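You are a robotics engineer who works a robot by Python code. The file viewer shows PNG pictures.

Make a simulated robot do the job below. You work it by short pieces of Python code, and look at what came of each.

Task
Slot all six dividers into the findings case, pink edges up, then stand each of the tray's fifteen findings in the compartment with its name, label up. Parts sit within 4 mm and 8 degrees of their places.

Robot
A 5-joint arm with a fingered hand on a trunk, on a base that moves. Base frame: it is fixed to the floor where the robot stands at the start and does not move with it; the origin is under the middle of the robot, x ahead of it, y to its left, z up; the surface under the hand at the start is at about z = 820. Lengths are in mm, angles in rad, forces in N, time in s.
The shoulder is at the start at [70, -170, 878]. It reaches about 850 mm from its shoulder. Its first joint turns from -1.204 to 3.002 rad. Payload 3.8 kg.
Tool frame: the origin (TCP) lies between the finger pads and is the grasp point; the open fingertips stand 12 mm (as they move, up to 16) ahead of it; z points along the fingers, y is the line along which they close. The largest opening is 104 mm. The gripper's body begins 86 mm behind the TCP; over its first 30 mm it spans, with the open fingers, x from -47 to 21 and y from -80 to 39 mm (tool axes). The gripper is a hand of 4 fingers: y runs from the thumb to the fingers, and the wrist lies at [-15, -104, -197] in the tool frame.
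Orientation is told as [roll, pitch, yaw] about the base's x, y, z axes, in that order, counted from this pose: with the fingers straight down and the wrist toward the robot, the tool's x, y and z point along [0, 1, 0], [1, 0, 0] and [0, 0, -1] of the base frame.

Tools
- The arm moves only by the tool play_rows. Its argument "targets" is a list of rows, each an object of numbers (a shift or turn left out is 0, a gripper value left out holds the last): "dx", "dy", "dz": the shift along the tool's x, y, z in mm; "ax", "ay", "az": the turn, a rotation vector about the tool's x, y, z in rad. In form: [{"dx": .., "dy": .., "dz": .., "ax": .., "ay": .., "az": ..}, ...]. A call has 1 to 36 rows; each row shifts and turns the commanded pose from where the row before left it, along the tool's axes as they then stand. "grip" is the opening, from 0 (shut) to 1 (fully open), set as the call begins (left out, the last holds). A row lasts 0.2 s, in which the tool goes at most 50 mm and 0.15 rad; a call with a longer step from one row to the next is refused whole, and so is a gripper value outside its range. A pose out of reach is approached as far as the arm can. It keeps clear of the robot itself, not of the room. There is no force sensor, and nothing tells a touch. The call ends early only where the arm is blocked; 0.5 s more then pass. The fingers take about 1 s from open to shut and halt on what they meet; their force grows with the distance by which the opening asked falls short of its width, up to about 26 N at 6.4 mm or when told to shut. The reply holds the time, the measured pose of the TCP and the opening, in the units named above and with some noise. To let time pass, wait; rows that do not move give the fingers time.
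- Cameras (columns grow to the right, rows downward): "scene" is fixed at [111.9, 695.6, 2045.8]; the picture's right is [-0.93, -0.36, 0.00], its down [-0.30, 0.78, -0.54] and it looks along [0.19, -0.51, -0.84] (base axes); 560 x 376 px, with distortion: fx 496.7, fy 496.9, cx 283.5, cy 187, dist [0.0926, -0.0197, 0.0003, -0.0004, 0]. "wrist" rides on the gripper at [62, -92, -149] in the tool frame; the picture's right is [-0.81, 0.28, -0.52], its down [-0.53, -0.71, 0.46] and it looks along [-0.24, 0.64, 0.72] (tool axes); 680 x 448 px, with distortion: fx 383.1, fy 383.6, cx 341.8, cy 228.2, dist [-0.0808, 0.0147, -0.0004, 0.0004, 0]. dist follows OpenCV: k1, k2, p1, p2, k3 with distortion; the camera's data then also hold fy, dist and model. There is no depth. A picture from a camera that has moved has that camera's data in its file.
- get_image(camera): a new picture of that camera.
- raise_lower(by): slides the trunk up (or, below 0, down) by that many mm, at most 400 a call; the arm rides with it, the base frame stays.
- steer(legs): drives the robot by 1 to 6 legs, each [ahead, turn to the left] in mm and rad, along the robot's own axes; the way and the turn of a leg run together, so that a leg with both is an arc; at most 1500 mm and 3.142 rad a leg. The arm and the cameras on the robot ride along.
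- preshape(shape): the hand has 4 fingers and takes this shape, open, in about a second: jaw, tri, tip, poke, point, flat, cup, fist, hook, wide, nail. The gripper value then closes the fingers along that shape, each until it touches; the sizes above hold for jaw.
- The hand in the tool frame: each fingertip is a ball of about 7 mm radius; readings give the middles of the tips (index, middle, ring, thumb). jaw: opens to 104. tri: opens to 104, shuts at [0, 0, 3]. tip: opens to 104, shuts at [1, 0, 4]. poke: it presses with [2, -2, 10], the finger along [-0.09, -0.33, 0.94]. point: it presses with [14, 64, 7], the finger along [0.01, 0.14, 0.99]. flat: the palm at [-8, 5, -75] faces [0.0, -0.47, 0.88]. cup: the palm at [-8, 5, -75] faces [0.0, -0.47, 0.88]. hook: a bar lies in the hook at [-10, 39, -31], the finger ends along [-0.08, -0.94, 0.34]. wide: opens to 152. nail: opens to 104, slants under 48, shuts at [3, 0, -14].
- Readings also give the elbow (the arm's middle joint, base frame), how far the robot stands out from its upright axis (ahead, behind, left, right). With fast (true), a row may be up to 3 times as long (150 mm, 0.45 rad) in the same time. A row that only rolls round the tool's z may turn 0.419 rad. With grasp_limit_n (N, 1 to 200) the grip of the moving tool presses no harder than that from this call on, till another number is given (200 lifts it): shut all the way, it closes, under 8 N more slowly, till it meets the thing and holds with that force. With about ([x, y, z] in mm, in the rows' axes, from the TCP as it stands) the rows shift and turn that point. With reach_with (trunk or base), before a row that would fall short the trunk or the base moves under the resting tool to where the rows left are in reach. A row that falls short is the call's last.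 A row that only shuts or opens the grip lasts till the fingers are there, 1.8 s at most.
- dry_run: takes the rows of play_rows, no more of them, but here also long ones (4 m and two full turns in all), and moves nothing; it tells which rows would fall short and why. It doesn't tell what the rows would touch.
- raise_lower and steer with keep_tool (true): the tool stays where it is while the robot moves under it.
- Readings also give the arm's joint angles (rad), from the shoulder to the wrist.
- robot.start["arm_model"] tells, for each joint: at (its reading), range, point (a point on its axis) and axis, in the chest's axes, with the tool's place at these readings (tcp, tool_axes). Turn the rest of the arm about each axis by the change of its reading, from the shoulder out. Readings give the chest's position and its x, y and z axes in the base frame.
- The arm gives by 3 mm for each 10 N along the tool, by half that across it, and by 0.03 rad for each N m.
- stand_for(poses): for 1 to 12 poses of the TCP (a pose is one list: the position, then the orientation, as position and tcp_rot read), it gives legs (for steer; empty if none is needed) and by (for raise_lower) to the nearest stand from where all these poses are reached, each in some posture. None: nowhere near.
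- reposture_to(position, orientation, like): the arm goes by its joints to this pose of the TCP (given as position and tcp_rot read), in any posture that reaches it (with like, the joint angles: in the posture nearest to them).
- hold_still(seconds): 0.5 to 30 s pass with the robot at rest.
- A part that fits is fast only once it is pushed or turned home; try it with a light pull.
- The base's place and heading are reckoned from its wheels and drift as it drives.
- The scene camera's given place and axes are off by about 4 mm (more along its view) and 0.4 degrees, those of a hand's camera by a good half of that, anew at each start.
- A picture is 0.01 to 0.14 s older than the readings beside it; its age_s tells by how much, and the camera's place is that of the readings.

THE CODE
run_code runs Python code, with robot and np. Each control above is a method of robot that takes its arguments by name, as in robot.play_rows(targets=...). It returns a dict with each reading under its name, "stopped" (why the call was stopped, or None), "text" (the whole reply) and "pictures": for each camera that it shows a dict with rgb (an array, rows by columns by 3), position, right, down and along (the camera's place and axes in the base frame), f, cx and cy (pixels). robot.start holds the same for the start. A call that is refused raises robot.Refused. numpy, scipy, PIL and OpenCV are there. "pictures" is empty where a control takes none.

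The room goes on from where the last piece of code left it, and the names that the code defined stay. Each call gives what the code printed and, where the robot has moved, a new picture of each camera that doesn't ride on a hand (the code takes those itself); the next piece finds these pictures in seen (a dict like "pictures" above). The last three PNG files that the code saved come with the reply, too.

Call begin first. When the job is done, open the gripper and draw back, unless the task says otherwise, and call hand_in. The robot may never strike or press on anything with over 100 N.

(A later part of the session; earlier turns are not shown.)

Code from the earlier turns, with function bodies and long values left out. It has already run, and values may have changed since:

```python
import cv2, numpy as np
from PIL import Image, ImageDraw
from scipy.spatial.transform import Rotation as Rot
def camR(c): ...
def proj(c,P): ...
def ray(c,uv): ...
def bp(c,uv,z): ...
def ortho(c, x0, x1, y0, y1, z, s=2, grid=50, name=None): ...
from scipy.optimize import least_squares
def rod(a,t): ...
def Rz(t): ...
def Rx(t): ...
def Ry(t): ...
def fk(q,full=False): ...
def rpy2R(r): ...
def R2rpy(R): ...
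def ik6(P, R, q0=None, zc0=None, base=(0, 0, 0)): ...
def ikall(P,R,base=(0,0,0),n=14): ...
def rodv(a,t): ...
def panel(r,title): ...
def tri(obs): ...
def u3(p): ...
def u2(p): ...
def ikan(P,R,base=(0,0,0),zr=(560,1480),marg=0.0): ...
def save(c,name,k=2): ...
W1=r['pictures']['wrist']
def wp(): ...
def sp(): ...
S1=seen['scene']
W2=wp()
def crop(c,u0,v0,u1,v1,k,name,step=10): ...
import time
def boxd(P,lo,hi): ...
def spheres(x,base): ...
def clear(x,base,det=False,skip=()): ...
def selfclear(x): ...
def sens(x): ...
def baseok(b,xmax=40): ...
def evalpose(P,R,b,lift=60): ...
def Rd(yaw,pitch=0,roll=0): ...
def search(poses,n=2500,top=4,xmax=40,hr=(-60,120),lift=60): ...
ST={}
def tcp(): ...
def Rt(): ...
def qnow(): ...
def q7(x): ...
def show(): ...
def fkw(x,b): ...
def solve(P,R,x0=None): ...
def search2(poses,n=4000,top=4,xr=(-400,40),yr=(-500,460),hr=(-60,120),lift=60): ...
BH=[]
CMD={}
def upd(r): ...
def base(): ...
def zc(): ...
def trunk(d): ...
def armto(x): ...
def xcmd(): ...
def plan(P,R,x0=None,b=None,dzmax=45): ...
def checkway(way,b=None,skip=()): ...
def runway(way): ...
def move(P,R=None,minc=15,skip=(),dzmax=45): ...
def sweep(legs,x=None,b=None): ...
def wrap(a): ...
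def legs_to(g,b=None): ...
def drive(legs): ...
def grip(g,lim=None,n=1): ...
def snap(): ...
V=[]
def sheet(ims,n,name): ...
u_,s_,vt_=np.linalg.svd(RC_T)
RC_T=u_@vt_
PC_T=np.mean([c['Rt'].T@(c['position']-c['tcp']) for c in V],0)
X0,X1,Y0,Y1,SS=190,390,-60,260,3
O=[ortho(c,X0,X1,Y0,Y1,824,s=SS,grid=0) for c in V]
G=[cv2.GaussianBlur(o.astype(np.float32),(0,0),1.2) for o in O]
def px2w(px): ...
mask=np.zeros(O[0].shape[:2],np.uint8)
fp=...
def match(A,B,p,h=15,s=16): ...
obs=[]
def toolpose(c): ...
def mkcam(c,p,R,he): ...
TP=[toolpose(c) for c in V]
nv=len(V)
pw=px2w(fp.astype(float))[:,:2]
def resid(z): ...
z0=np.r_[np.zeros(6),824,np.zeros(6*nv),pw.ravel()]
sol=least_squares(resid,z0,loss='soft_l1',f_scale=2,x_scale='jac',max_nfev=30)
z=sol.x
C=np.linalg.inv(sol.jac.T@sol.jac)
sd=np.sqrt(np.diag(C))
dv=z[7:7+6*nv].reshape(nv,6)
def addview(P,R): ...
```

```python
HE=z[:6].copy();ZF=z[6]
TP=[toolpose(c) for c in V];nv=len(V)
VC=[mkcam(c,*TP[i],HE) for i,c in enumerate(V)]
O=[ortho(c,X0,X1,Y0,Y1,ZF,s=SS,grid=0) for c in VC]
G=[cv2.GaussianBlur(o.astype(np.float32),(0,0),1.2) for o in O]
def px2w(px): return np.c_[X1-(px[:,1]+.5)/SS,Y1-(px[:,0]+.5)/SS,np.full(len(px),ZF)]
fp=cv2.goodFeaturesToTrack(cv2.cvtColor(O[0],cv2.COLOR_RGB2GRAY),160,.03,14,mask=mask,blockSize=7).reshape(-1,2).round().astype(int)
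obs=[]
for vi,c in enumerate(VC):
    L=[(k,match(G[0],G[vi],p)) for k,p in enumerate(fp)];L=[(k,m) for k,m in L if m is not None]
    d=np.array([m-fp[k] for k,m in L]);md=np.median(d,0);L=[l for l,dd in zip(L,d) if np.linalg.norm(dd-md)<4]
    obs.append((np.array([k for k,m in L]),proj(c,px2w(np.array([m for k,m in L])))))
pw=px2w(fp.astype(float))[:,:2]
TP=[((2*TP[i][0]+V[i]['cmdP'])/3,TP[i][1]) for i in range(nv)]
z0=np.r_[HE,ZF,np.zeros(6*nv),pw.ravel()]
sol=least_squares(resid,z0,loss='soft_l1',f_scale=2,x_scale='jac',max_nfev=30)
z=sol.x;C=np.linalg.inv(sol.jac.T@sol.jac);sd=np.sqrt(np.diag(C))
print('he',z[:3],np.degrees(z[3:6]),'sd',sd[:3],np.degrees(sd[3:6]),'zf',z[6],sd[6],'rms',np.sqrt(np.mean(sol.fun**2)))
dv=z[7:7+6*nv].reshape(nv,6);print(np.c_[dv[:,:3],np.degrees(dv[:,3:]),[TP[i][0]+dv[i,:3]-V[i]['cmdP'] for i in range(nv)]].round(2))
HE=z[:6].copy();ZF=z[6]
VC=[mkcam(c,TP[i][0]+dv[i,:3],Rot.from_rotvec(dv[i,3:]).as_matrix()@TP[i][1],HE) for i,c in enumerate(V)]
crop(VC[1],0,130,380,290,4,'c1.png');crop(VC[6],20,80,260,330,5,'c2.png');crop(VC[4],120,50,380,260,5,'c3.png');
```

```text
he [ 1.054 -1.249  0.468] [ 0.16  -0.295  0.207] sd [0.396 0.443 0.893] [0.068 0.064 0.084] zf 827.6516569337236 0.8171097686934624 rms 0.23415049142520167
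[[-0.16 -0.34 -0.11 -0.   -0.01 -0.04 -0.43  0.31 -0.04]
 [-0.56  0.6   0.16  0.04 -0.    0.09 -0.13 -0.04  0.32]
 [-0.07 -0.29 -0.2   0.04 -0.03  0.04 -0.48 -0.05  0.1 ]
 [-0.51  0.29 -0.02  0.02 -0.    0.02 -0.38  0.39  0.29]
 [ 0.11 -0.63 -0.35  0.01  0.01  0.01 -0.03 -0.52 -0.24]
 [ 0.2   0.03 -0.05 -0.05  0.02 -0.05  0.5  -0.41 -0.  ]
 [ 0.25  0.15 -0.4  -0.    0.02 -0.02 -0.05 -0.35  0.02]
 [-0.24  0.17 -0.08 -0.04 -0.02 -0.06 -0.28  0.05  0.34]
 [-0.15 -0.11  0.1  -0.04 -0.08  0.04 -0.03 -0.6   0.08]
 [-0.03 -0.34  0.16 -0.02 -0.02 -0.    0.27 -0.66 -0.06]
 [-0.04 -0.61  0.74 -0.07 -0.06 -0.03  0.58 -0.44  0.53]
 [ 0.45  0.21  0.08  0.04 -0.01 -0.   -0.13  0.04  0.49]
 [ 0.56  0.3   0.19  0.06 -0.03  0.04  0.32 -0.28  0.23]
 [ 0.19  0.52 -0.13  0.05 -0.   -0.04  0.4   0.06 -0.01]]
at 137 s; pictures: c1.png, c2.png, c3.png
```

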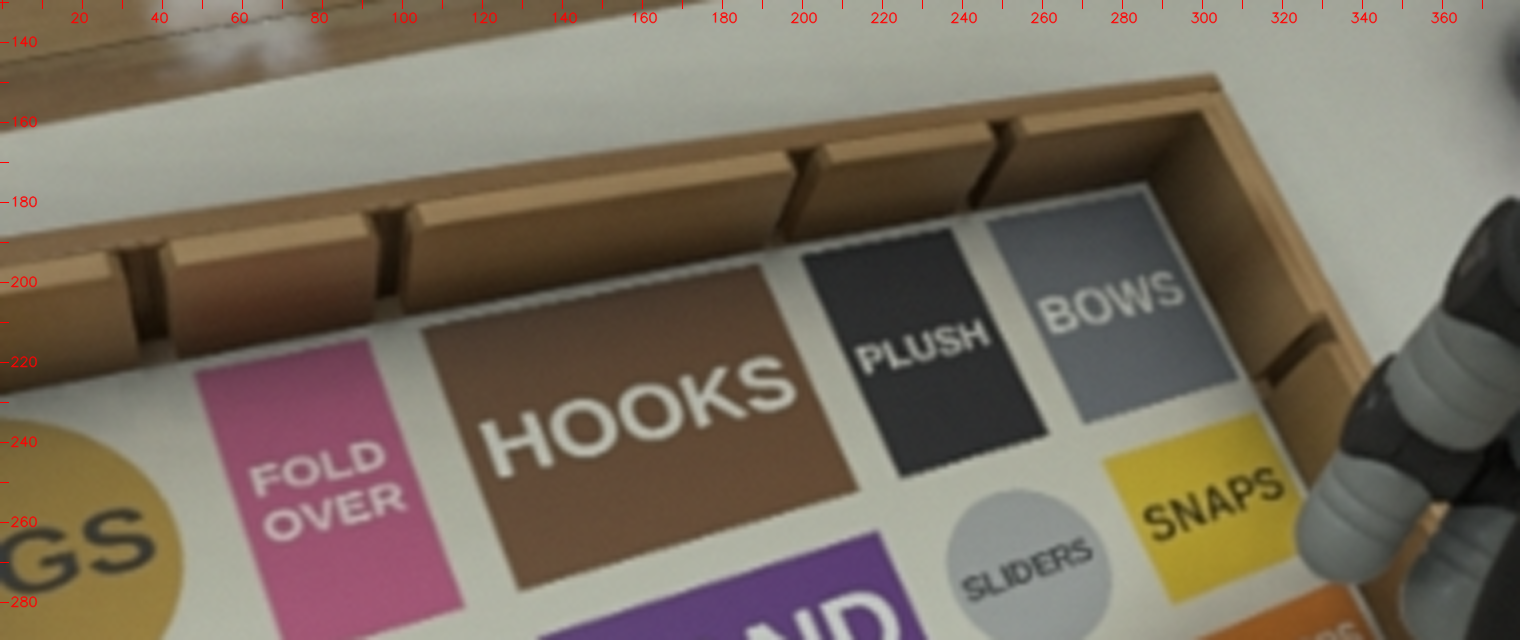

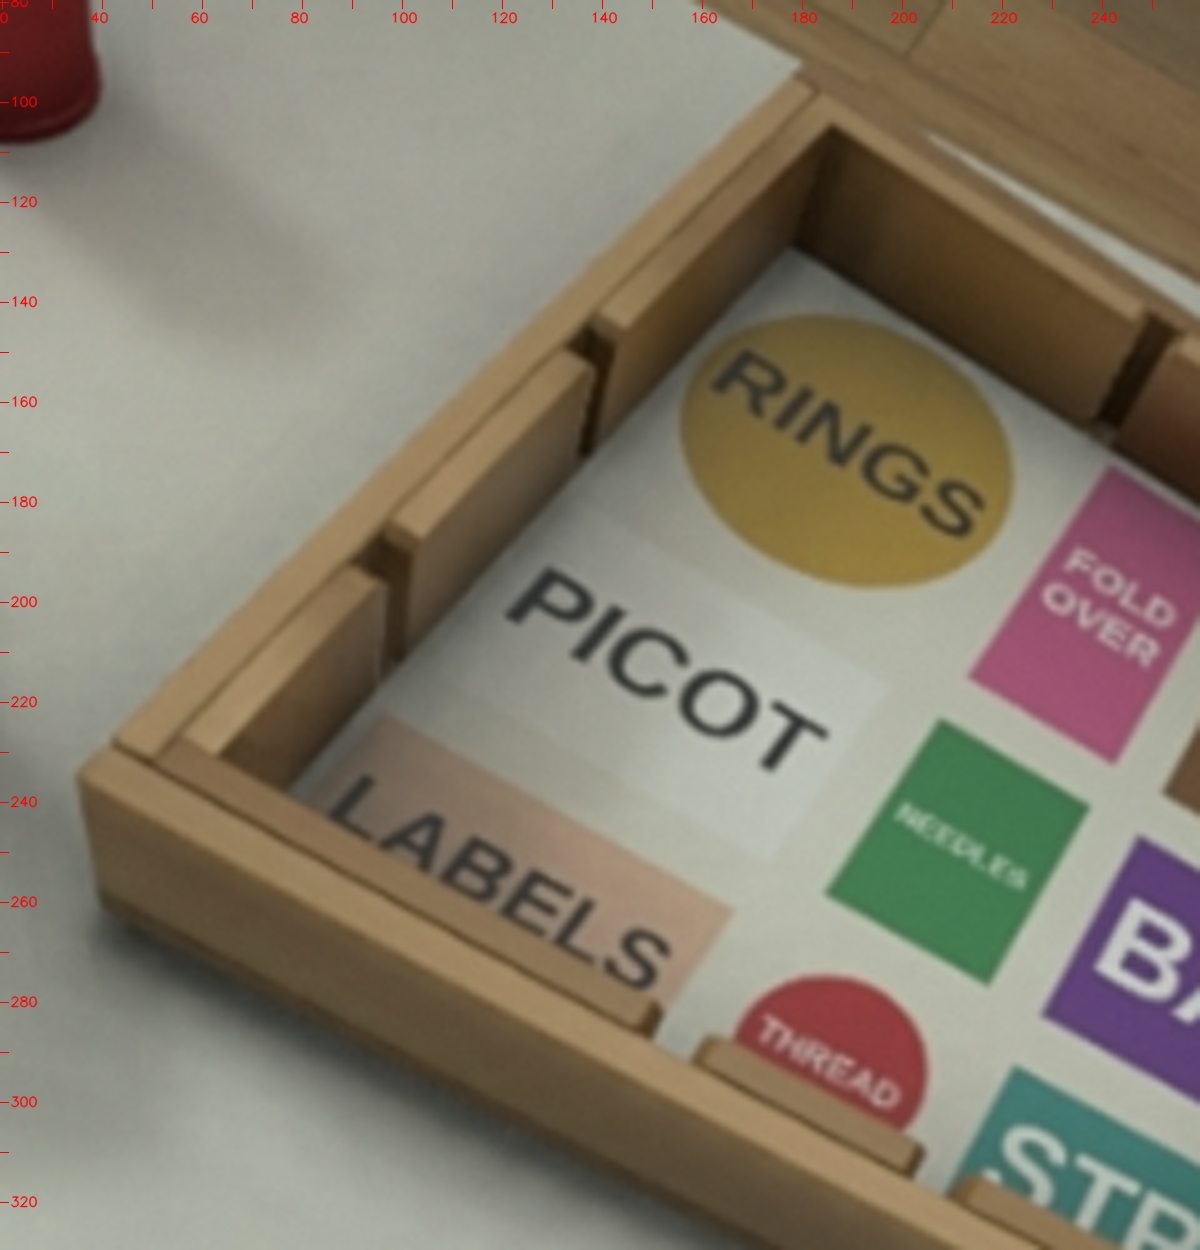

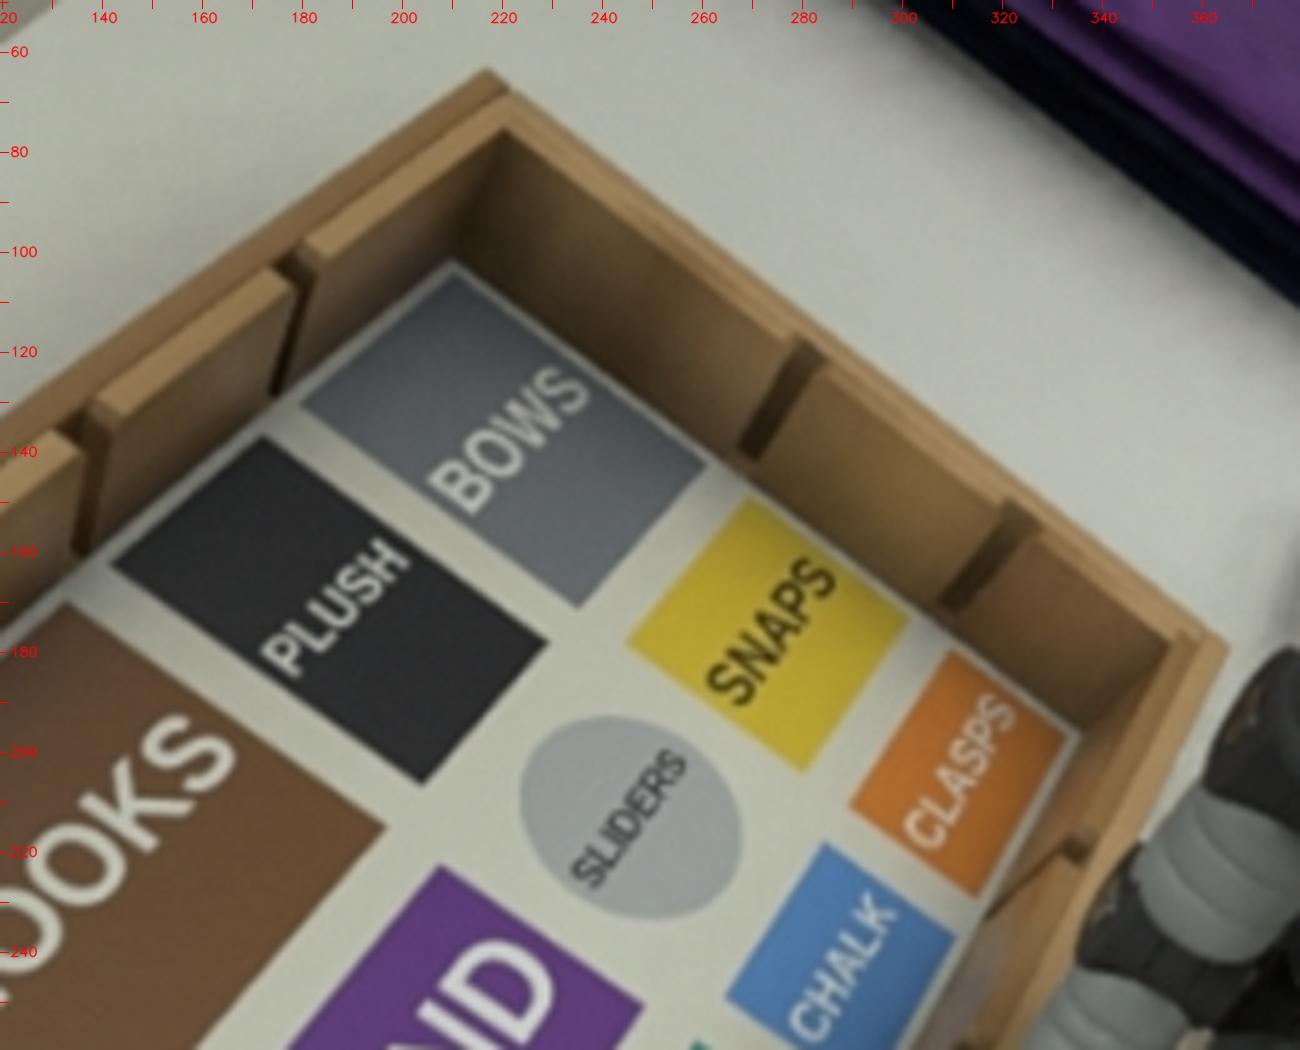

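```python
print('outer corner',tri([(VC[1],(303.3,147.8)),(VC[4],(216.8,63.2))]))
print('inner top corner',tri([(VC[1],(299.7,157.3)),(VC[4],(220.2,75.2))]))
print('floor corner',tri([(VC[1],(286,174.8)),(VC[4],(210,101.5))]))
def orthoF(c,F,x0,x1,y0,y1,z,s=4,grid=10,name=None,valid=False):
    H=int(round((x1-x0)*s));W=int(round((y1-y0)*s))
    X=x1-(np.arange(H)+.5)/s; Y=y1-(np.arange(W)+.5)/s
    XX,YY=np.meshgrid(X,Y,indexing='ij')
    P=np.c_[XX.ravel(),YY.ravel(),np.full(XX.size,z)]@Rz(F[2]).T+[F[0],F[1],0]
    uv=proj(c,P).astype(np.float32)
    im=cv2.remap(c['rgb'],uv[:,0].reshape(H,W),uv[:,1].reshape(H,W),cv2.INTER_CUBIC)
    if valid: return im,uv.reshape(H,W,2)
    if grid: im=ticks(im,x0,x1,y0,y1,s,grid)
    if name: Image.fromarray(im).save(name)
    return im
def ticks(im,x0,x1,y0,y1,s,grid):
    im=im.copy();H,W=im.shape[:2]
    for x in range(int(np.ceil(x0/grid)*grid),int(x1)+1,grid):
        r=int(round((x1-x)*s-.5)); cv2.putText(im,str(x),(2,r+4),0,.4,(255,0,0),1,cv2.LINE_AA)
        for y in range(int(np.ceil(y0/grid)*grid),int(y1)+1,grid):
            q=int(round((y1-y)*s-.5)); cv2.circle(im,(q,r),1,(0,0,255),-1)
    for y in range(int(np.ceil(y0/grid)*grid),int(y1)+1,grid):
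        q=int(round((y1-y)*s-.5)); cv2.putText(im,str(y),(q-12,12),0,.4,(255,0,0),1,cv2.LINE_AA)
    return im
def medortho(cs,F,x0,x1,y0,y1,z,s):
    A=[]
    for c in cs:
        im,uv=orthoF(c,F,x0,x1,y0,y1,z,s,valid=True);im=im.astype(np.float32)
        u,v=uv[...,0],uv[...,1]
        bad=(u<1)|(u>678)|(v<1)|(v>446)|((u>300)&(v>120)&(u+v*.9>530))
        im[bad]=np.nan;A.append(im)
    return np.nan_to_num(np.nanmedian(A,0)).astype(np.uint8)
import warnings;warnings.simplefilter('ignore')
FC=np.array([268,102,np.radians(-1.8)])
M=medortho(VC,FC,-75,75,-140,140,ZF,5)
# straightness: edge positions along rows/cols
def edges1(prof,s,top,thr=12):
    g=np.linalg.norm(np.gradient(prof.astype(float),axis=0),axis=1);out=[]
    for i in range(2,len(g)-2):
        if g[i]>thr*0.25 and g[i]==g[max(0,i-5):i+6].max():
            w_=g[max(0,i-4):i+5];k=(w_*np.arange(max(0,i-4),max(0,i-4)+len(w_))).sum()/w_.sum();out.append(round(top-(k+.5)/s,2))
    return out
for y in (112,100,72,40,20,0,-25,-45,-55,-100): print('y',y,edges1(M[:,int((140-y)*5)-4:int((140-y)*5)+4].mean(1),5,75,20))
for x in (56,38,22,-2,-18,-52): print('x',x,edges1(M[int((75-x)*5)-4:int((75-x)*5)+4].mean(0),5,140,20))
Image.fromarray(ticks(M,-75,75,-140,140,5,10)).save('m.png')
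```

```text
outer corner (array([201.084, 230.7  , 854.615]), [[-0.0, 0.1], [-0.0, -0.1]])
inner top corner (array([209.697, 221.312, 855.064]), [[0.0, -0.0], [0.0, 0.0]])
floor corner (array([210.182, 220.096, 829.019]), [[-0.1, 0.3], [-0.0, -0.4]])
y 112 [np.float64(72.24), np.float64(69.63), np.float64(62.3), np.float64(60.26), np.float64(51.09), np.float64(47.94), np.float64(46.48), np.float64(44.78), np.float64(36.29), np.float64(28.26), np.float64(14.9), np.float64(11.92), np.float64(10.11), np.float64(8.46), np.float64(-3.58), np.float64(-11.89), np.float64(-32.81), np.float64(-36.1), np.float64(-38.08), np.float64(-39.78), np.float64(-59.99), np.float64(-62.26)]
y 100 [np.float64(69.17), np.float64(62.3), np.float64(60.13), np.float64(51.1), np.float64(47.74), np.float64(46.29), np.float64(44.77), np.float64(36.27), np.float64(28.13), np.float64(15.36), np.float64(8.47), np.float64(-3.58), np.float64(-11.95), np.float64(-39.83), np.float64(-59.93), np.float64(-62.24)]
y 72 [np.float64(71.42), np.float64(62.08), np.float64(58.41), np.float64(53.75), np.float64(-62.07)]
y 40 [np.float64(68.27), np.float64(62.27), np.float64(60.23), np.float64(51.07), np.float64(49.65), np.float64(46.54), np.float64(45.14), np.float64(36.26), np.float64(23.84), np.float64(14.18), np.float64(11.53), np.float64(9.66), np.float64(0.68), np.float64(-11.89), np.float64(-35.05), np.float64(-37.7), np.float64(-39.2), np.float64(-59.92), np.float64(-62.27)]
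y 20 [np.float64(70.24), np.float64(61.91), np.float64(60.35), np.float64(58.47), np.float64(49.53), np.float64(47.64), np.float64(44.51), np.float64(42.63), np.float64(36.26), np.float64(28.16), np.float64(17.87), np.float64(15.23), np.float64(8.7), np.float64(5.94), np.float64(-3.88), np.float64(-11.92), np.float64(-30.92), np.float64(-32.86), np.float64(-35.08), np.float64(-37.2), np.float64(-39.29), np.float64(-41.28), np.float64(-59.96), np.float64(-62.23)]
y 0 [np.float64(72.25), np.float64(69.49), np.float64(65.39), np.float64(63.71), np.float64(62.27), np.float64(60.42), np.float64(58.65), np.float64(53.28), np.float64(49.98), np.float64(48.32), np.float64(44.97), np.float64(42.93), np.float64(36.25), np.float64(28.17), np.float64(18.33), np.float64(5.49), np.float64(-3.88), np.float64(-11.84), np.float64(-31.01), np.float64(-33.06), np.float64(-39.05), np.float64(-41.13), np.float64(-59.91), np.float64(-62.39)]
y -25 [np.float64(72.39), np.float64(70.89), np.float64(63.71), np.float64(62.2), np.float64(60.45), np.float64(53.41), np.float64(51.41), np.float64(48.37), np.float64(46.34), np.float64(44.49), np.float64(42.63), np.float64(36.24), np.float64(28.22), np.float64(18.31), np.float64(16.27), np.float64(12.77), np.float64(10.77), np.float64(7.52), np.float64(5.47), np.float64(-3.88), np.float64(-11.91), np.float64(-31.14), np.float64(-35.45), np.float64(-37.22), np.float64(-41.13), np.float64(-59.99), np.float64(-62.17)]
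y -45 [np.float64(72.19), np.float64(70.91), np.float64(64.44), np.float64(62.57), np.float64(58.23), np.float64(56.62), np.float64(54.66), np.float64(49.74), np.float64(46.46), np.float64(37.76), np.float64(28.22), np.float64(13.73), np.float64(10.26), np.float64(-3.87), np.float64(-11.89), np.float64(-30.07), np.float64(-32.41), np.float64(-34.8), np.float64(-37.49), np.float64(-42.53), np.float64(-59.92), np.float64(-62.17)]
y -55 [np.float64(72.36), np.float64(71.05), np.float64(62.48), np.float64(59.58), np.float64(56.57), np.float64(54.73), np.float64(49.65), np.float64(46.4), np.float64(36.88), np.float64(28.18), np.float64(13.63), np.float64(10.34), np.float64(-3.89), np.float64(-11.82), np.float64(-31.67), np.float64(-34.75), np.float64(-37.75), np.float64(-42.27), np.float64(-60.0), np.float64(-62.18)]
y -100 [np.float64(70.9), np.float64(64.69), np.float64(63.0), np.float64(51.66), np.float64(48.44), np.float64(47.27), np.float64(44.3), np.float64(36.15), np.float64(16.6), np.float64(14.97), np.float64(8.82), np.float64(7.18), np.float64(-12.44), np.float64(-37.41), np.float64(-40.46), np.float64(-59.37), np.float64(-62.17)]
x 56 [np.float64(133.93), np.float64(117.67), np.float64(115.29), np.float64(75.69), np.float64(67.43), np.float64(35.14), np.float64(27.17), np.float64(-11.58), np.float64(-31.01), np.float64(-38.05), np.float64(-40.33), np.float64(-41.72), np.float64(-60.36), np.float64(-65.44), np.float64(-68.63), np.float64(-71.14), np.float64(-76.32), np.float64(-121.99), np.float64(-126.95), np.float64(-129.43), np.float64(-135.75)]
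x 38 [np.float64(117.55), np.float64(115.29), np.float64(75.48), np.float64(67.44), np.float64(35.17), np.float64(27.27), np.float64(-30.94), np.float64(-44.68), np.float64(-57.65), np.float64(-71.1), np.float64(-121.17), np.float64(-127.57), np.float64(-131.23)]
x 22 [np.float64(117.64), np.float64(75.63), np.float64(64.09), np.float64(38.39), np.float64(27.34), np.float64(27.27), np.float64(-30.94), np.float64(-38.88), np.float64(-63.12), np.float64(-121.01), np.float64(-123.19), np.float64(-125.66), np.float64(-128.51), np.float64(-129.95), np.float64(-132.53), np.float64(-139.43)]
x -2 [np.float64(117.52), np.float64(75.46), np.float64(27.27), np.float64(-30.92), np.float64(-38.87), np.float64(-63.12), np.float64(-121.08), np.float64(-128.8), np.float64(-131.32)]
x -18 [np.float64(117.42), np.float64(115.29), np.float64(75.31), np.float64(67.3), np.float64(35.18), np.float64(27.27), np.float64(-30.91), np.float64(-38.81), np.float64(-63.1), np.float64(-79.08), np.float64(-111.06), np.float64(-121.08), np.float64(-126.13), np.float64(-129.32), np.float64(-132.98), np.float64(-135.24)]
x -52 [np.float64(117.68), np.float64(115.27), np.float64(75.31), np.float64(67.19), np.float64(35.28), np.float64(27.28), np.float64(-30.9), np.float64(-38.77), np.float64(-63.08), np.float64(-76.99), np.float64(-112.76), np.float64(-121.16), np.float64(-129.91), np.float64(-135.49), np.float64(-139.4)]
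at 137 s; pictures: m.png
```

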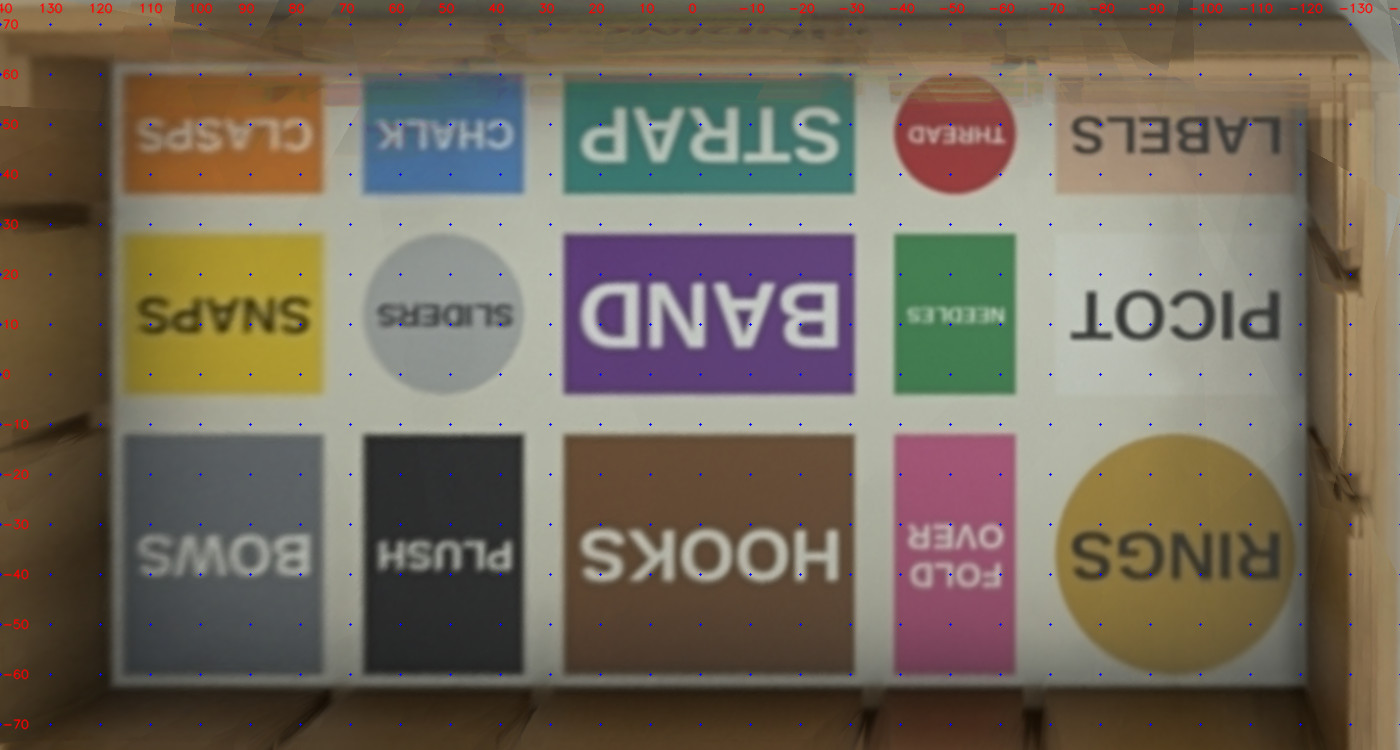

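```python
FC=np.r_[FC[:2]+(Rz(FC[2])@[.15,-1.85,0])[:2],np.radians(-1.8)];print(FC)
sheet([ticks(medortho([VC[i] for i in ii],FC,-80,80,-140,140,855,5),-80,80,-140,140,5,10) for ii in ([0,1,2,3,4,12,13],[5,6,7])],1,'m.png')
def csnap():
    c=snap();p,R=toolpose(c);p=(2*p+c['cmdP'])/3
    return mkcam(c,p,R,HE)
RV=[]
for P,yaw in [((560,250,930),92),((610,300,940),100),((580,210,920),130),((560,200,930),150)]:
    try:
        move(P,Rd(yaw)); RV.append(csnap()); print(P,yaw,qnow())
    except Exception as e: print(P,yaw,e)
sheet([c['rgb'] for c in RV],2,'v.png')
```

```text
[268.092 100.146  -0.031]
(560, 250, 930) 92 [  -0.916    2.004    1.377    0.208    1.986 1260.4  ]
(610, 300, 940) 100 clearance -26
(580, 210, 920) 130 clearance -42
(560, 200, 930) 150 clearance -41
at 144 s; pictures: scene, m.png, v.png
```

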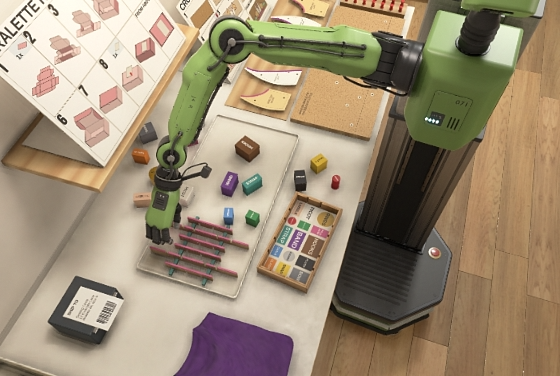

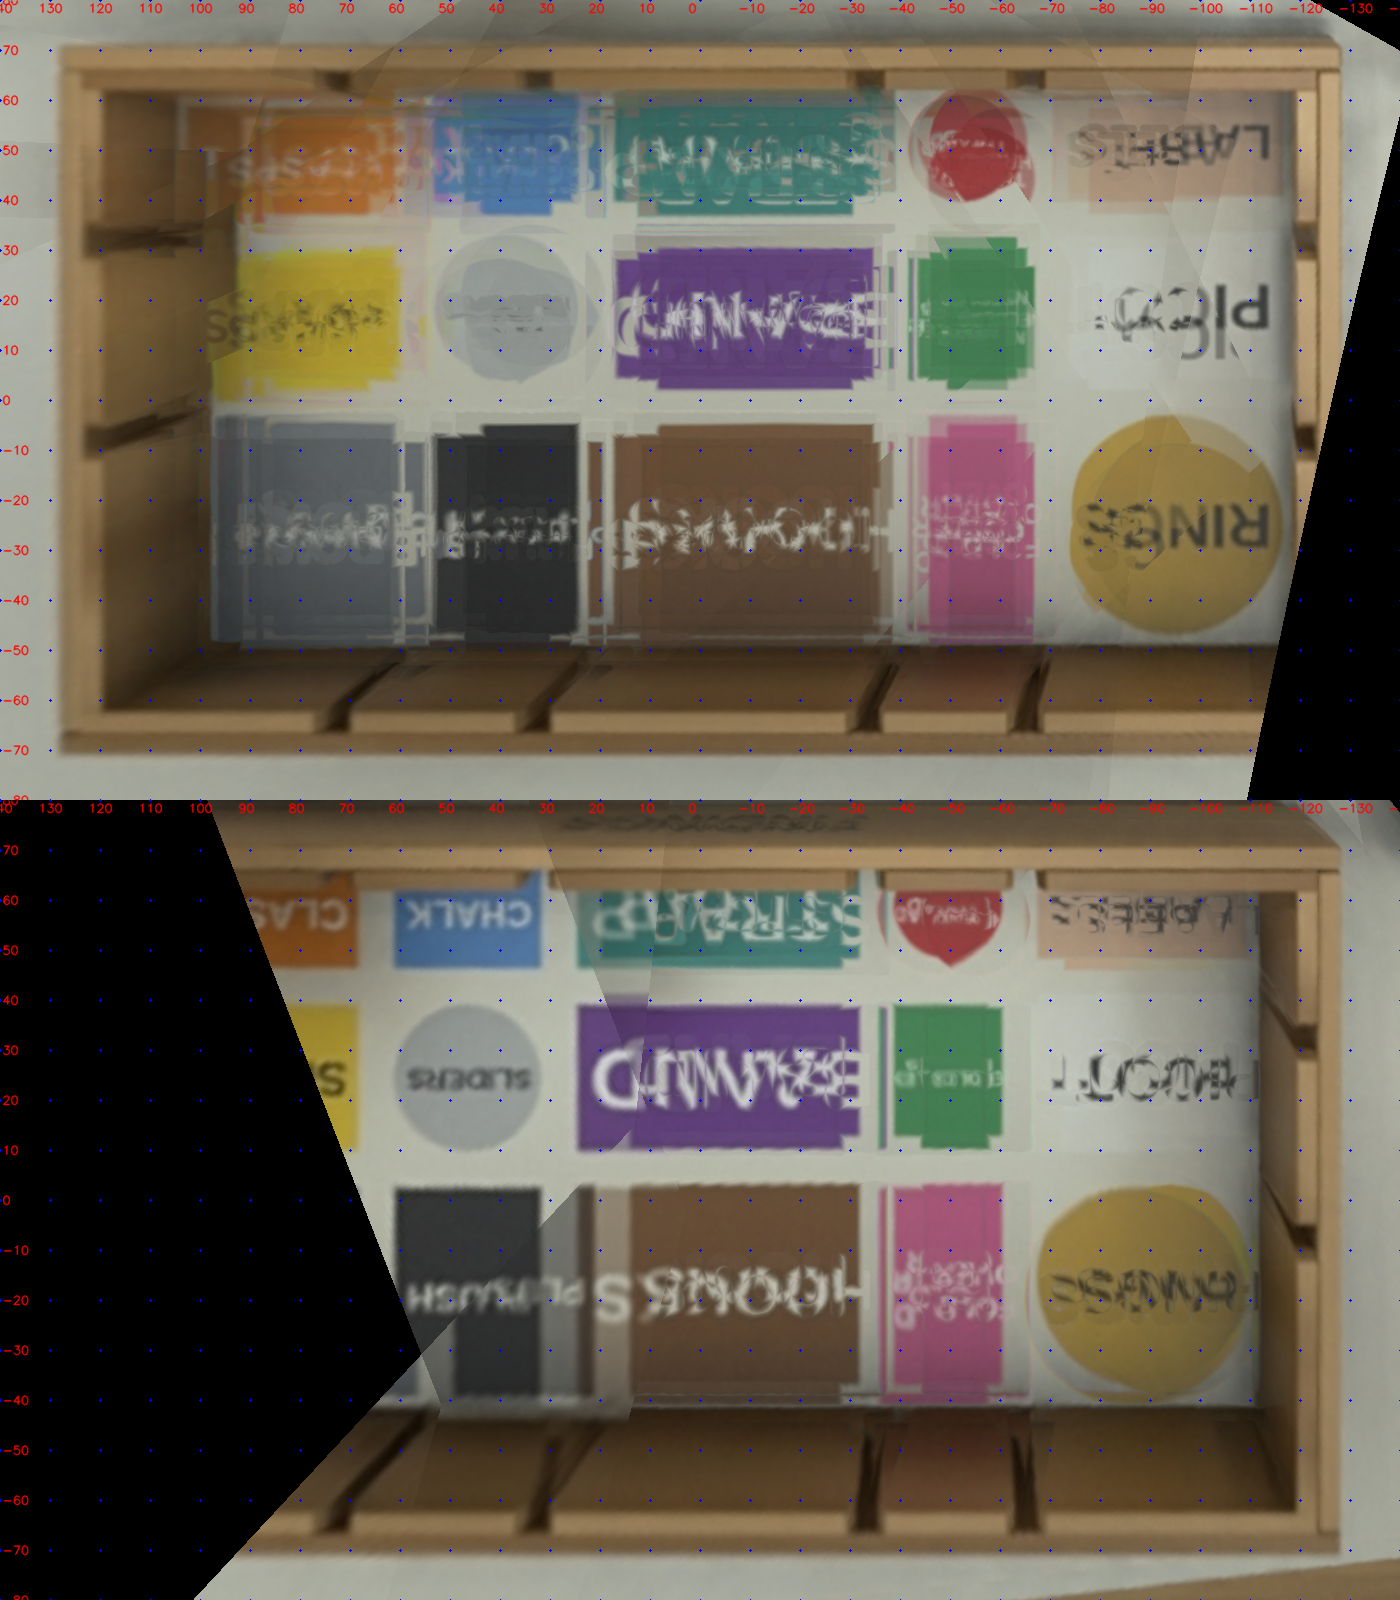

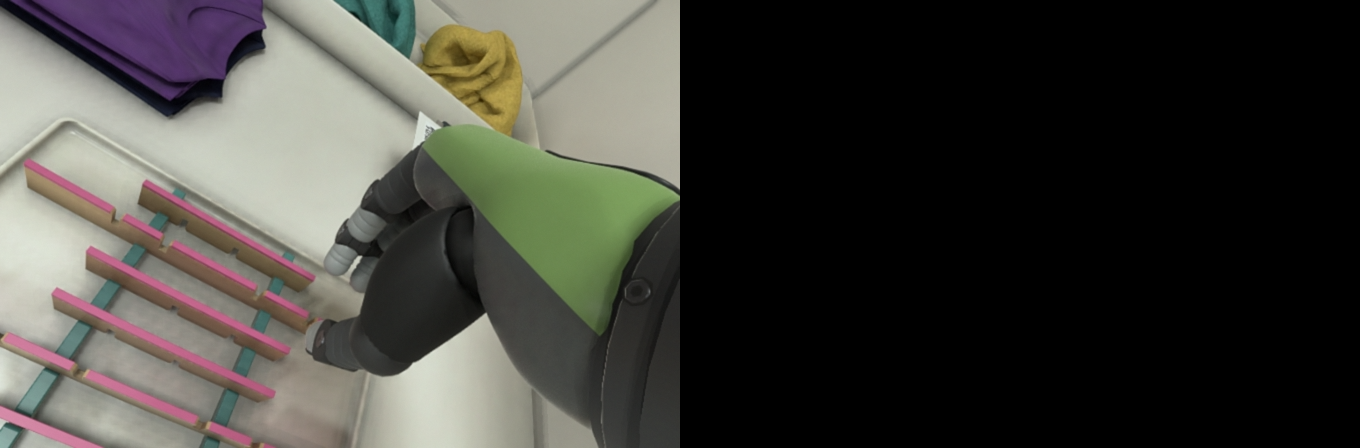

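```python
from scipy.ndimage import map_coordinates, gaussian_filter
def handmask(c):
    m=np.zeros(c['rgb'].shape[:2],np.uint8)
    if 'tips' not in c:
        if m.shape[0]==448: c=dict(c,tips=np.array(robot.start['fingertips']))
        else: return m>0
    nom=mkcam(c,np.zeros(3),np.eye(3),HE);t=proj(nom,c['tips'])
    def hull(cs):
        P=np.vstack([np.c_[u+r*np.cos(np.linspace(0,6.28,16)),v+r*np.sin(np.linspace(0,6.28,16))] for u,v,r in cs]).astype(np.int32)
        cv2.fillConvexPoly(m,cv2.convexHull(P),255)
    cv2.fillPoly(m,[np.array([(680,192),(600,158),(545,146),(470,120),(430,126),(410,160),(430,260),(488,325),(535,400),(592,448),(680,448)])],255)
    hull([(440,165,32),(385,200,26),(*t[0],18),(t[0][0]+12,t[0][1]-30,24),(420,250,30)])
    if c['tips'][1][2]>-20: hull([(*t[1],18),(420,230,30),(*t[0],10)])
    hull([(440,262,55),(*(t[3]+[68,-2]),48),(*t[3],19),(*(t[3]+[8,10]),28)])
    return m>0
def segs2pts(segs,step=2.,trim=.8):
    P=[];T=[]
    for a,b in segs:
        a=np.array(a,float);b=np.array(b,float);L=np.linalg.norm(b-a)
        if L<2*trim+.3: continue
        n=max(1,int((L-2*trim)/step));t=trim+(np.arange(n)+.5)*(L-2*trim)/n
        P.append(a+np.outer(t,(b-a)/L));T.append(np.tile((b-a)/L,(n,1)))
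    return np.vstack(P),np.vstack(T)
def rect(x0,x1,y0,y1,z): 
    q=[(x0,y0,z),(x1,y0,z),(x1,y1,z),(x0,y1,z)];return [(q[i],q[(i+1)%4]) for i in range(4)]
def circ(x,y,z,r,n=40):
    a=np.arange(n)*2*np.pi/n;return np.c_[x+r*np.cos(a),y+r*np.sin(a),np.full(n,z)],np.c_[-np.sin(a),np.cos(a),0*a]
def cat(*L): return np.vstack([l[0] for l in L]),np.vstack([l[1] for l in L])
def T4(t,R=None):
    M=np.eye(4);M[:3,3]=t
    if R is not None:M[:3,:3]=R
    return M
def TF(F,z=0): return T4([F[0],F[1],z],Rz(F[2]))
def ap(M,P): return np.atleast_2d(P)@M[:3,:3].T+M[:3,3]
def hidden(o,P,solids):
    h=np.zeros(len(P),bool)
    for M,kind,lo,hi in solids:
        Mi=np.linalg.inv(M);a=ap(Mi,o)[0];d=ap(Mi,P)-a;d=np.where(np.abs(d)<1e-9,1e-9,d)
        lo=np.array(lo)+.25;hi=np.array(hi)-.25
        t1=(lo-a)/d;t2=(hi-a)/d;tn=np.minimum(t1,t2);tf=np.maximum(t1,t2)
        if kind=='cyl':
            A=(d[:,:2]**2).sum(1);B=d[:,:2]@a[:2];Cc=a[:2]@a[:2]-hi[0]**2;D=B*B-A*Cc;sq=np.sqrt(np.maximum(D,0))
            n_=np.maximum(tn[:,2],(-B-sq)/A);f_=np.minimum(tf[:,2],(-B+sq)/A);h|=(D>0)&(n_<f_)&(n_<1)&(f_>0)
        else:
            n_=tn.max(1);f_=tf.min(1);h|=(n_<f_)&(n_<1)&(f_>0)
    return h
ROWS=[(36,60),(-4,28),(-60,-12)];COLS=[(77,117),(37,69),(-29,29),(-61,-37),(-117,-69)]
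NAMES=[['CLASPS','CHALK','STRAP','THREAD','LABELS'],['SNAPS','SLIDERS','BAND','NEEDLES','PICOT'],['BOWS','PLUSH','HOOKS','FOLD','RINGS']]
CELL={NAMES[i][j]:(np.mean(ROWS[i]),np.mean(COLS[j]),ROWS[i][1]-ROWS[i][0],COLS[j][1]-COLS[j][0]) for i in range(3) for j in range(5)}
ROUND=('THREAD','SLIDERS','RINGS');ZR=855.
GX=[32,-8];GY=[73,33,-33,-65]
def case_model():
    L=[];sg=rect(-71,71,-128,128,ZR)
    for k,(x,y,a,b) in CELL.items():
        if k=='PICOT':continue
        L.append(circ(x,y,ZF,a/2,30) if k in ROUND else segs2pts(rect(x-a/2,x+a/2,y-b/2,y+b/2,ZF),3))
    ye=[119]+[g+s for g in GY for s in(4,-4)]+[-119];xe=[62]+[g+s for g in GX for s in(4,-4)]+[-62]
    for s in(1,-1):
        sg+=[((s*62.2,ye[i],ZR),(s*62.2,ye[i+1],ZR)) for i in range(0,10,2)]+[((xe[i],s*119.2,ZR),(xe[i+1],s*119.2,ZR)) for i in range(0,6,2)]
    L.append(segs2pts(sg,3))
    P,T=cat(*L)
    sol=[('box',(62,-128,820),(71,128,ZR)),('box',(-71,-128,820),(-62,128,ZR)),('box',(-71,119,820),(71,128,ZR)),('box',(-71,-128,820),(71,-119,ZR))]
    return P,T,sol
CASEM=case_model()
def prep(c,sig):
    key='g%.1f'%sig
    if key not in c:
        im=np.sqrt(c['rgb'].astype(np.float32)+8)*20
        c[key]=np.stack([gaussian_filter(im,(sig,sig,0),order=(0,1,0)),gaussian_filter(im,(sig,sig,0),order=(1,0,0))],0)
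    if 'hm' not in c: c['hm']=handmask(c)
    return c[key]
def visible(c,M,model,occ):
    P,T,sol=model;Pw=ap(M,P);uv=proj(c,Pw);H,W=c['rgb'].shape[:2]
    ok=(uv[:,0]>3)&(uv[:,0]<W-4)&(uv[:,1]>3)&(uv[:,1]<H-4)
    if 'hm' not in c: c['hm']=handmask(c)
    ok[ok]=~c['hm'][uv[ok,1].round().astype(int),uv[ok,0].round().astype(int)]
    ok&=~hidden(np.array(c['position']),Pw,[(M,*s) for s in sol]+list(occ))
    t=proj(c,Pw+.1*T@M[:3,:3].T)-uv;t/=np.linalg.norm(t,axis=1,keepdims=True)+1e-12
    return ok,uv,np.c_[-t[:,1],t[:,0]]
def dM(M,d): 
    N=M.copy();N[:3,:3]=Rot.from_rotvec(d[3:6]).as_matrix()@M[:3,:3];N[:3,3]+=d[:3];return N
def coarse(cs,M,model,occ=(),r=20,ra=3,step=1.,sa=.5,cap=8,sig=1.3):
    g=np.arange(-r,r+.01,step);A=np.radians(np.arange(-ra,ra+.01,sa));S=np.zeros((len(A),len(g),len(g)));tot=0
    for c in cs:
        Gd=prep(c,sig);H,W=c['rgb'].shape[:2]
        for ia,a in enumerate(A):
            Ma=dM(M,[0,0,0,0,0,a]);ok,uv,n=visible(c,Ma,model,occ);idx=np.nonzero(ok)[0]
            if len(idx)==0: continue
            idx=idx[::max(1,len(idx)//250)];Pw=ap(Ma,model[0][idx]);n=n[idx]
            XX,YY=np.meshgrid(g,g,indexing='ij');D=np.c_[XX.ravel(),YY.ravel(),0*XX.ravel()]
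            U=proj(c,(Pw[None]+D[:,None]).reshape(-1,3)).reshape(len(D),-1,2)
            u=np.clip(U[...,0].round().astype(int),0,W-1);v=np.clip(U[...,1].round().astype(int),0,H-1)
            gx=Gd[0][v,u];gy=Gd[1][v,u]
            gn=np.linalg.norm(gx*n[None,:,0,None]+gy*n[None,:,1,None],axis=2);gt=np.linalg.norm(gx*n[None,:,1,None]-gy*n[None,:,0,None],axis=2)
            s=np.clip(gn-1.5*gt,0,cap);s[c['hm'][v,u]|(u==0)|(v==0)|(u==W-1)|(v==H-1)]=cap*.2
            S[ia]+=s.mean(1).reshape(XX.shape)/cap
    i,j,k=np.unravel_index(S.argmax(),S.shape)
    return dM(M,[g[j],g[k],0,0,0,A[i]]),S.max()/len(cs)
def findedges(c,uv,n,R,thr=2.5):
    Gd=prep(c,.8);s=np.arange(-R-.5,R+.51,.25);U=uv[:,None]+s[None,:,None]*n[:,None]
    g=np.zeros(U.shape[:2]+(3,))
    for k in range(3):
        g[...,k]=map_coordinates(Gd[0][...,k],[U[...,1],U[...,0]],order=3,prefilter=False,mode='nearest')*n[:,0,None]+map_coordinates(Gd[1][...,k],[U[...,1],U[...,0]],order=3,prefilter=False,mode='nearest')*n[:,1,None]
    m=np.linalg.norm(g,axis=2);pk=(m[:,1:-1]>=m[:,:-2])&(m[:,1:-1]>m[:,2:])&(m[:,1:-1]>thr)
    sc=np.where(pk,np.sqrt(m[:,1:-1])*np.exp(-(s[1:-1]/R)**2*.7),0);i=sc.argmax(1)+1;ok=sc.max(1)>0;a=np.arange(len(uv))
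    den=m[a,i-1]+m[a,i+1]-2*m[a,i];off=s[i]+.125*(m[a,i-1]-m[a,i+1])/np.where(np.abs(den)<1e-9,-1,den)
    return ok,uv+off[:,None]*n
def fit(cs,M,modelf,par=(),occ=(),sd=(30,30,.3,.001,.001,.3),psd=(),Rs=(4,2.5,1.8,1.5)):
    par=np.array(par,float);mf=modelf if callable(modelf) else (lambda p:modelf);x=np.zeros(6+len(par));pr=np.r_[sd,psd]
    for R in Rs:
        Mc=dM(M,x);model=mf(par+x[6:]);E=[];nvis=0
        for c in cs:
            ok,uv,n=visible(c,Mc,model,occ);idx=np.nonzero(ok)[0];nvis+=len(idx)
            if len(idx)==0:continue
            f,e=findedges(c,uv[idx],n[idx],R);E.append((c,idx[f],e[f],n[idx][f]))
        def res(x):
            P=ap(dM(M,x),mf(par+x[6:])[0]);r=np.concatenate([((proj(c,P[i])-e)*n).sum(1) for c,i,e,n in E if len(i)]);return r
        for it in range(4):
            r=res(x);J=np.stack([(res(x+np.eye(len(x))[k]*h)-r)/h for k,h in enumerate([1e-2]*3+[1e-4]*3+[1e-2]*len(par))],1)
            w_=1/(1+(r/(R*.25))**2)/.8**2
            A=J.T@(J*w_[:,None])+np.diag(1/pr**2);x=x-np.linalg.solve(A,J.T@(w_*r)+x/pr**2)
    r=res(x)
    return dM(M,x),par+x[6:],dict(n=nvis,inl=round(float((np.abs(r)<.8).sum()/max(nvis,1)),2),med=round(float(np.median(np.abs(r))),2),sd=np.sqrt(np.diag(np.linalg.inv(A))).round(3))
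def overlay(c,items,occ=(),k=3,box=None,name=None,pad=25):
    U=[]
    for M,model in items:
        ok,uv,n=visible(c,M,model,occ);U.append(uv[ok])
    U=np.vstack(U);H,W=c['rgb'].shape[:2]
    if box is None: box=(0,0,W,H) if len(U)==0 else (max(0,int(U[:,0].min())-pad),max(0,int(U[:,1].min())-pad),min(W,int(U[:,0].max())+pad),min(H,int(U[:,1].max())+pad))
    im=cv2.resize(c['rgb'][box[1]:box[3],box[0]:box[2]],None,fx=k,fy=k,interpolation=cv2.INTER_CUBIC)
    for u,v in U: cv2.circle(im,(int(((u-box[0]+.5)*k-.5)*16),int(((v-box[1]+.5)*k-.5)*16)),14,(0,255,255),-1,cv2.LINE_AA,4)
    if name: Image.fromarray(im).save(name)
    return im
def F_of(M): return np.array([M[0,3],M[1,3],np.arctan2(M[1,0],M[0,0])])
def pF(M): f=F_of(M);return np.round([f[0],f[1],M[2,3],np.degrees(f[2])],2)
t=time.time()
for c in VC[::3]:
    M,_,inf=fit([c],TF(FC+[1,-1,.005]),CASEM);print(pF(M),inf)
for c in (W1,W2):
    p,R=toolpose(c);cc=mkcam(c,p,R,HE)
    M,s=coarse([cc],TF([282,97,-.04]),CASEM);M,_,inf=fit([cc],M,CASEM);print('W',s,pF(M),inf)
M,s=coarse([S1],TF([282,97,-.04]),CASEM);M,_,inf=fit([S1],M,CASEM);print('scene',s,pF(M),inf)
print(time.time()-t)
im=overlay(VC[1],[(TF(FC),CASEM)],k=2,box=(0,0,680,448));hm=cv2.resize(VC[1].get('hm',handmask(VC[1])).astype(np.uint8),None,fx=2,fy=2)>0;im[hm]=im[hm]//2+np.array([80,0,0],np.uint8);Image.fromarray(im).save('v.png')
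```

```text
[269.23 100.35   0.26  -1.87] {'n': 911, 'inl': 0.96, 'med': 0.16, 'sd': array([0.741, 0.667, 0.12 , 0.001, 0.001, 0.001])}
[268.24 100.01   0.35  -1.81] {'n': 652, 'inl': 0.96, 'med': 0.1, 'sd': array([0.754, 0.769, 0.136, 0.001, 0.001, 0.001])}
[270.26 100.44   0.17  -1.79] {'n': 644, 'inl': 0.98, 'med': 0.22, 'sd': array([0.643, 0.702, 0.095, 0.001, 0.001, 0.001])}
[269.8  100.     0.21  -1.83] {'n': 767, 'inl': 0.96, 'med': 0.18, 'sd': array([0.712, 0.666, 0.119, 0.001, 0.001, 0.001])}
[268.91 100.44   0.28  -1.86] {'n': 867, 'inl': 0.98, 'med': 0.14, 'sd': array([0.684, 0.557, 0.088, 0.001, 0.001, 0.   ])}
W 0.9307531211383466 [277.    96.17   0.23  -3.26] {'n': 811, 'inl': 0.96, 'med': 0.13, 'sd': array([0.788, 0.765, 0.19 , 0.001, 0.001, 0.001])}
W 0.9341850673903581 [277.19  99.08   0.05  -3.07] {'n': 612, 'inl': 0.99, 'med': 0.15, 'sd': array([0.794, 0.813, 0.233, 0.001, 0.001, 0.001])}
scene 0.8233202234196302 [286.72 105.58  -0.01  -3.58] {'n': 968, 'inl': 0.74, 'med': 0.16, 'sd': array([0.834, 0.832, 0.296, 0.001, 0.001, 0.002])}
7.0772013664245605
at 144 s; pictures: v.png
```

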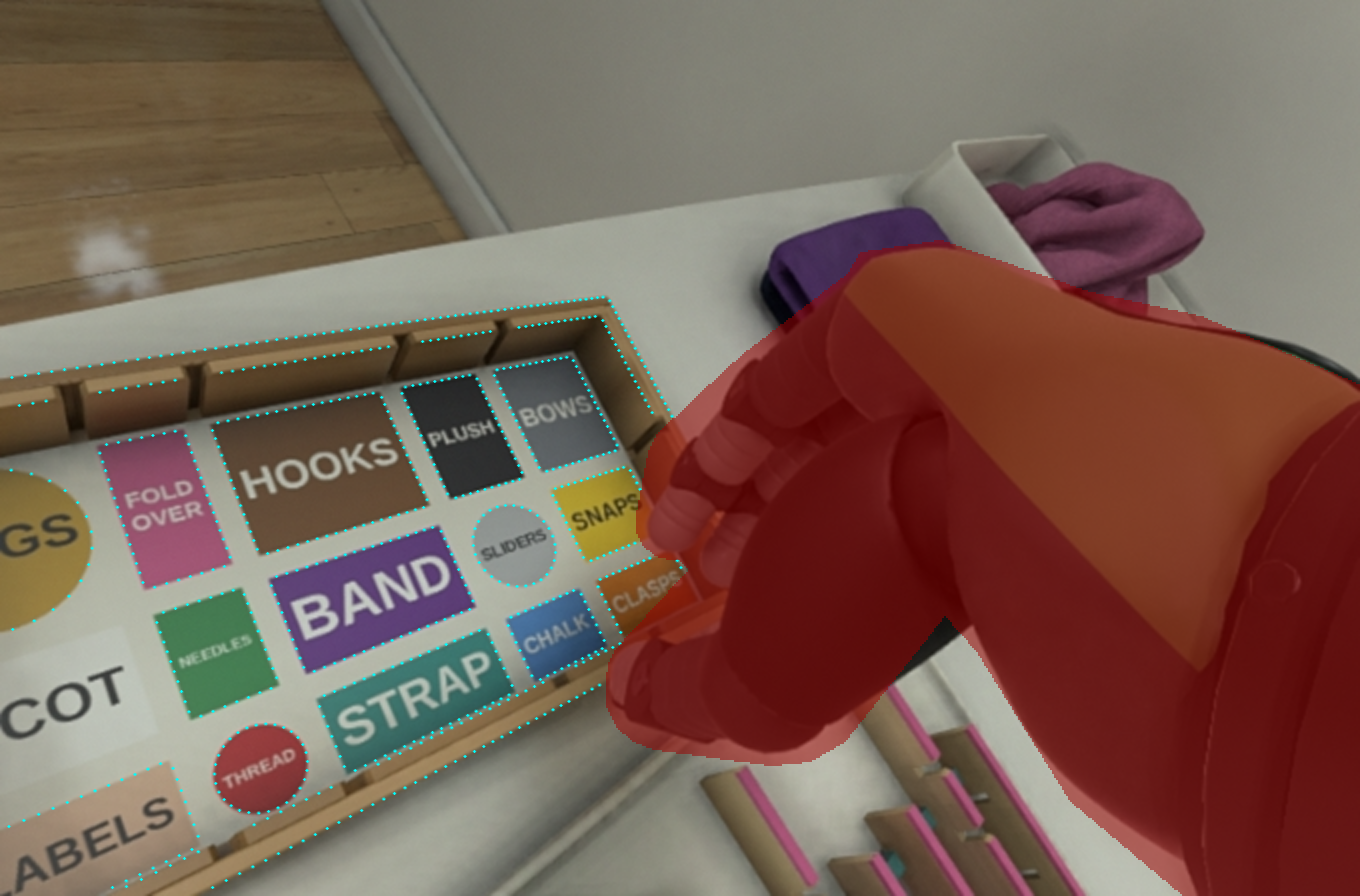

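```python
def shiftz(model,dz):
    P,T,sol=model;return P+[0,0,dz],T,[(k,np.array(lo)+[0,0,dz],np.array(hi)+[0,0,dz]) for k,lo,hi in sol]
CASE0=shiftz(CASEM,-ZF)
MCASE=TF([279,97,np.radians(-3.25)],ZF)
OD=MCASE@np.linalg.inv(TF(FC,ZF))   # odometry -> world
def base_o(): return tuple(np.mean(BH[-30:],0))
def base(): return tuple(F_of(OD@TF(base_o())))
def tcp(): return ap(OD,np.array(ST['position'],float))[0]
def Rt(): return OD[:3,:3]@rpy2R(ST['tcp_rot'])
def armto(x):
    xx=np.r_[x[:5],CMD['zc']]; P,R=fkw(xx,base_o())
    r=upd(robot.reposture_to(position=P.tolist(),orientation=R2rpy(R).tolist(),like=q7(x)))
    CMD['q']=np.array(x[:5]);CMD['P'],CMD['R']=fkw(xx,base())
    if r.get('stopped'): raise RuntimeError('arm stopped')
    if np.abs(qnow()[:5]-x[:5]).max()>.08: print('joints differ',qnow(),x)
def xcam(c,D):
    d=dict(c);R=D[:3,:3]
    for k in('position','tcp','p','cmdP'):
        if k in d:d[k]=ap(D,c[k])[0]
    for k in('right','down','along','R','Rt','cmdR'):
        if k in d:d[k]=R@np.array(c[k])
    return d
def csnap(hold=True):
    if hold: upd(robot.hold_still(seconds=.5))
    c=xcam(wp(),OD);c.update(tcp=tcp(),Rt=Rt(),tips=np.array(ST['fingertips']),q=qnow());c['cmdP'],c['cmdR']=fkw(xcmd(),base())
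    p,R=toolpose(c);p=(2*p+c['cmdP'])/3
    return mkcam(c,p,R,HE)
VC=[xcam(c,OD) for c in VC];RV=[xcam(c,OD) for c in RV];CMD['P'],CMD['R']=fkw(xcmd(),base())
def rel(cs,M0=None,model=None,occ=(),r=0,ra=3):
    # relocalise on a fixed landmark; returns the corrected cameras
    global OD
    M0=MCASE if M0 is None else M0;model=CASE0 if model is None else model;M=M0;s=0
    if r: M,s=coarse(cs,M0,model,occ,r=r,ra=ra)
    M,_,inf=fit(cs,M,model,occ=occ,sd=(30,30,.7,.002,.002,.3))
    print('rel',pF(M)-pF(M0),'score %.2f'%s,inf['n'],inf['inl'],inf['med'])
    if inf['inl']<.55 or inf['n']<60: raise RuntimeError('bad fit')
    D=TF(F_of(M0))@np.linalg.inv(TF(F_of(M)));OD=D@OD;CMD['P'],CMD['R']=fkw(xcmd(),base())
    return [xcam(c,D) for c in cs]
for P,yaw in [((540,170,930),92),((500,200,910),115),((480,280,900),120),((540,320,920),80)]:
    try:
        move(P,Rd(yaw)); RV.append(csnap()); print(P,yaw,qnow())
    except Exception as e: print(P,yaw,e)
sheet([c['rgb'] for c in RV[1:]],2,'v.png')
sheet([orthoF(c,[0,0,0],390,670,120,320,851,s=3,grid=20) for c in RV[:3]],3,'o.png')
```

```text
(540, 170, 930) 92 [  -0.918    1.798    1.599   -0.003    1.766 1327.8  ]
(500, 200, 910) 115 [  -0.871    1.927    1.555    0.295    1.58  1263.4  ]
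(480, 280, 900) 120 [  -0.763    2.19     1.407    0.552    1.789 1132.7  ]
(540, 320, 920) 80 [  -1.028    2.302    1.314    0.115    2.44  1220.4  ]
at 166 s; pictures: scene, v.png, o.png
```

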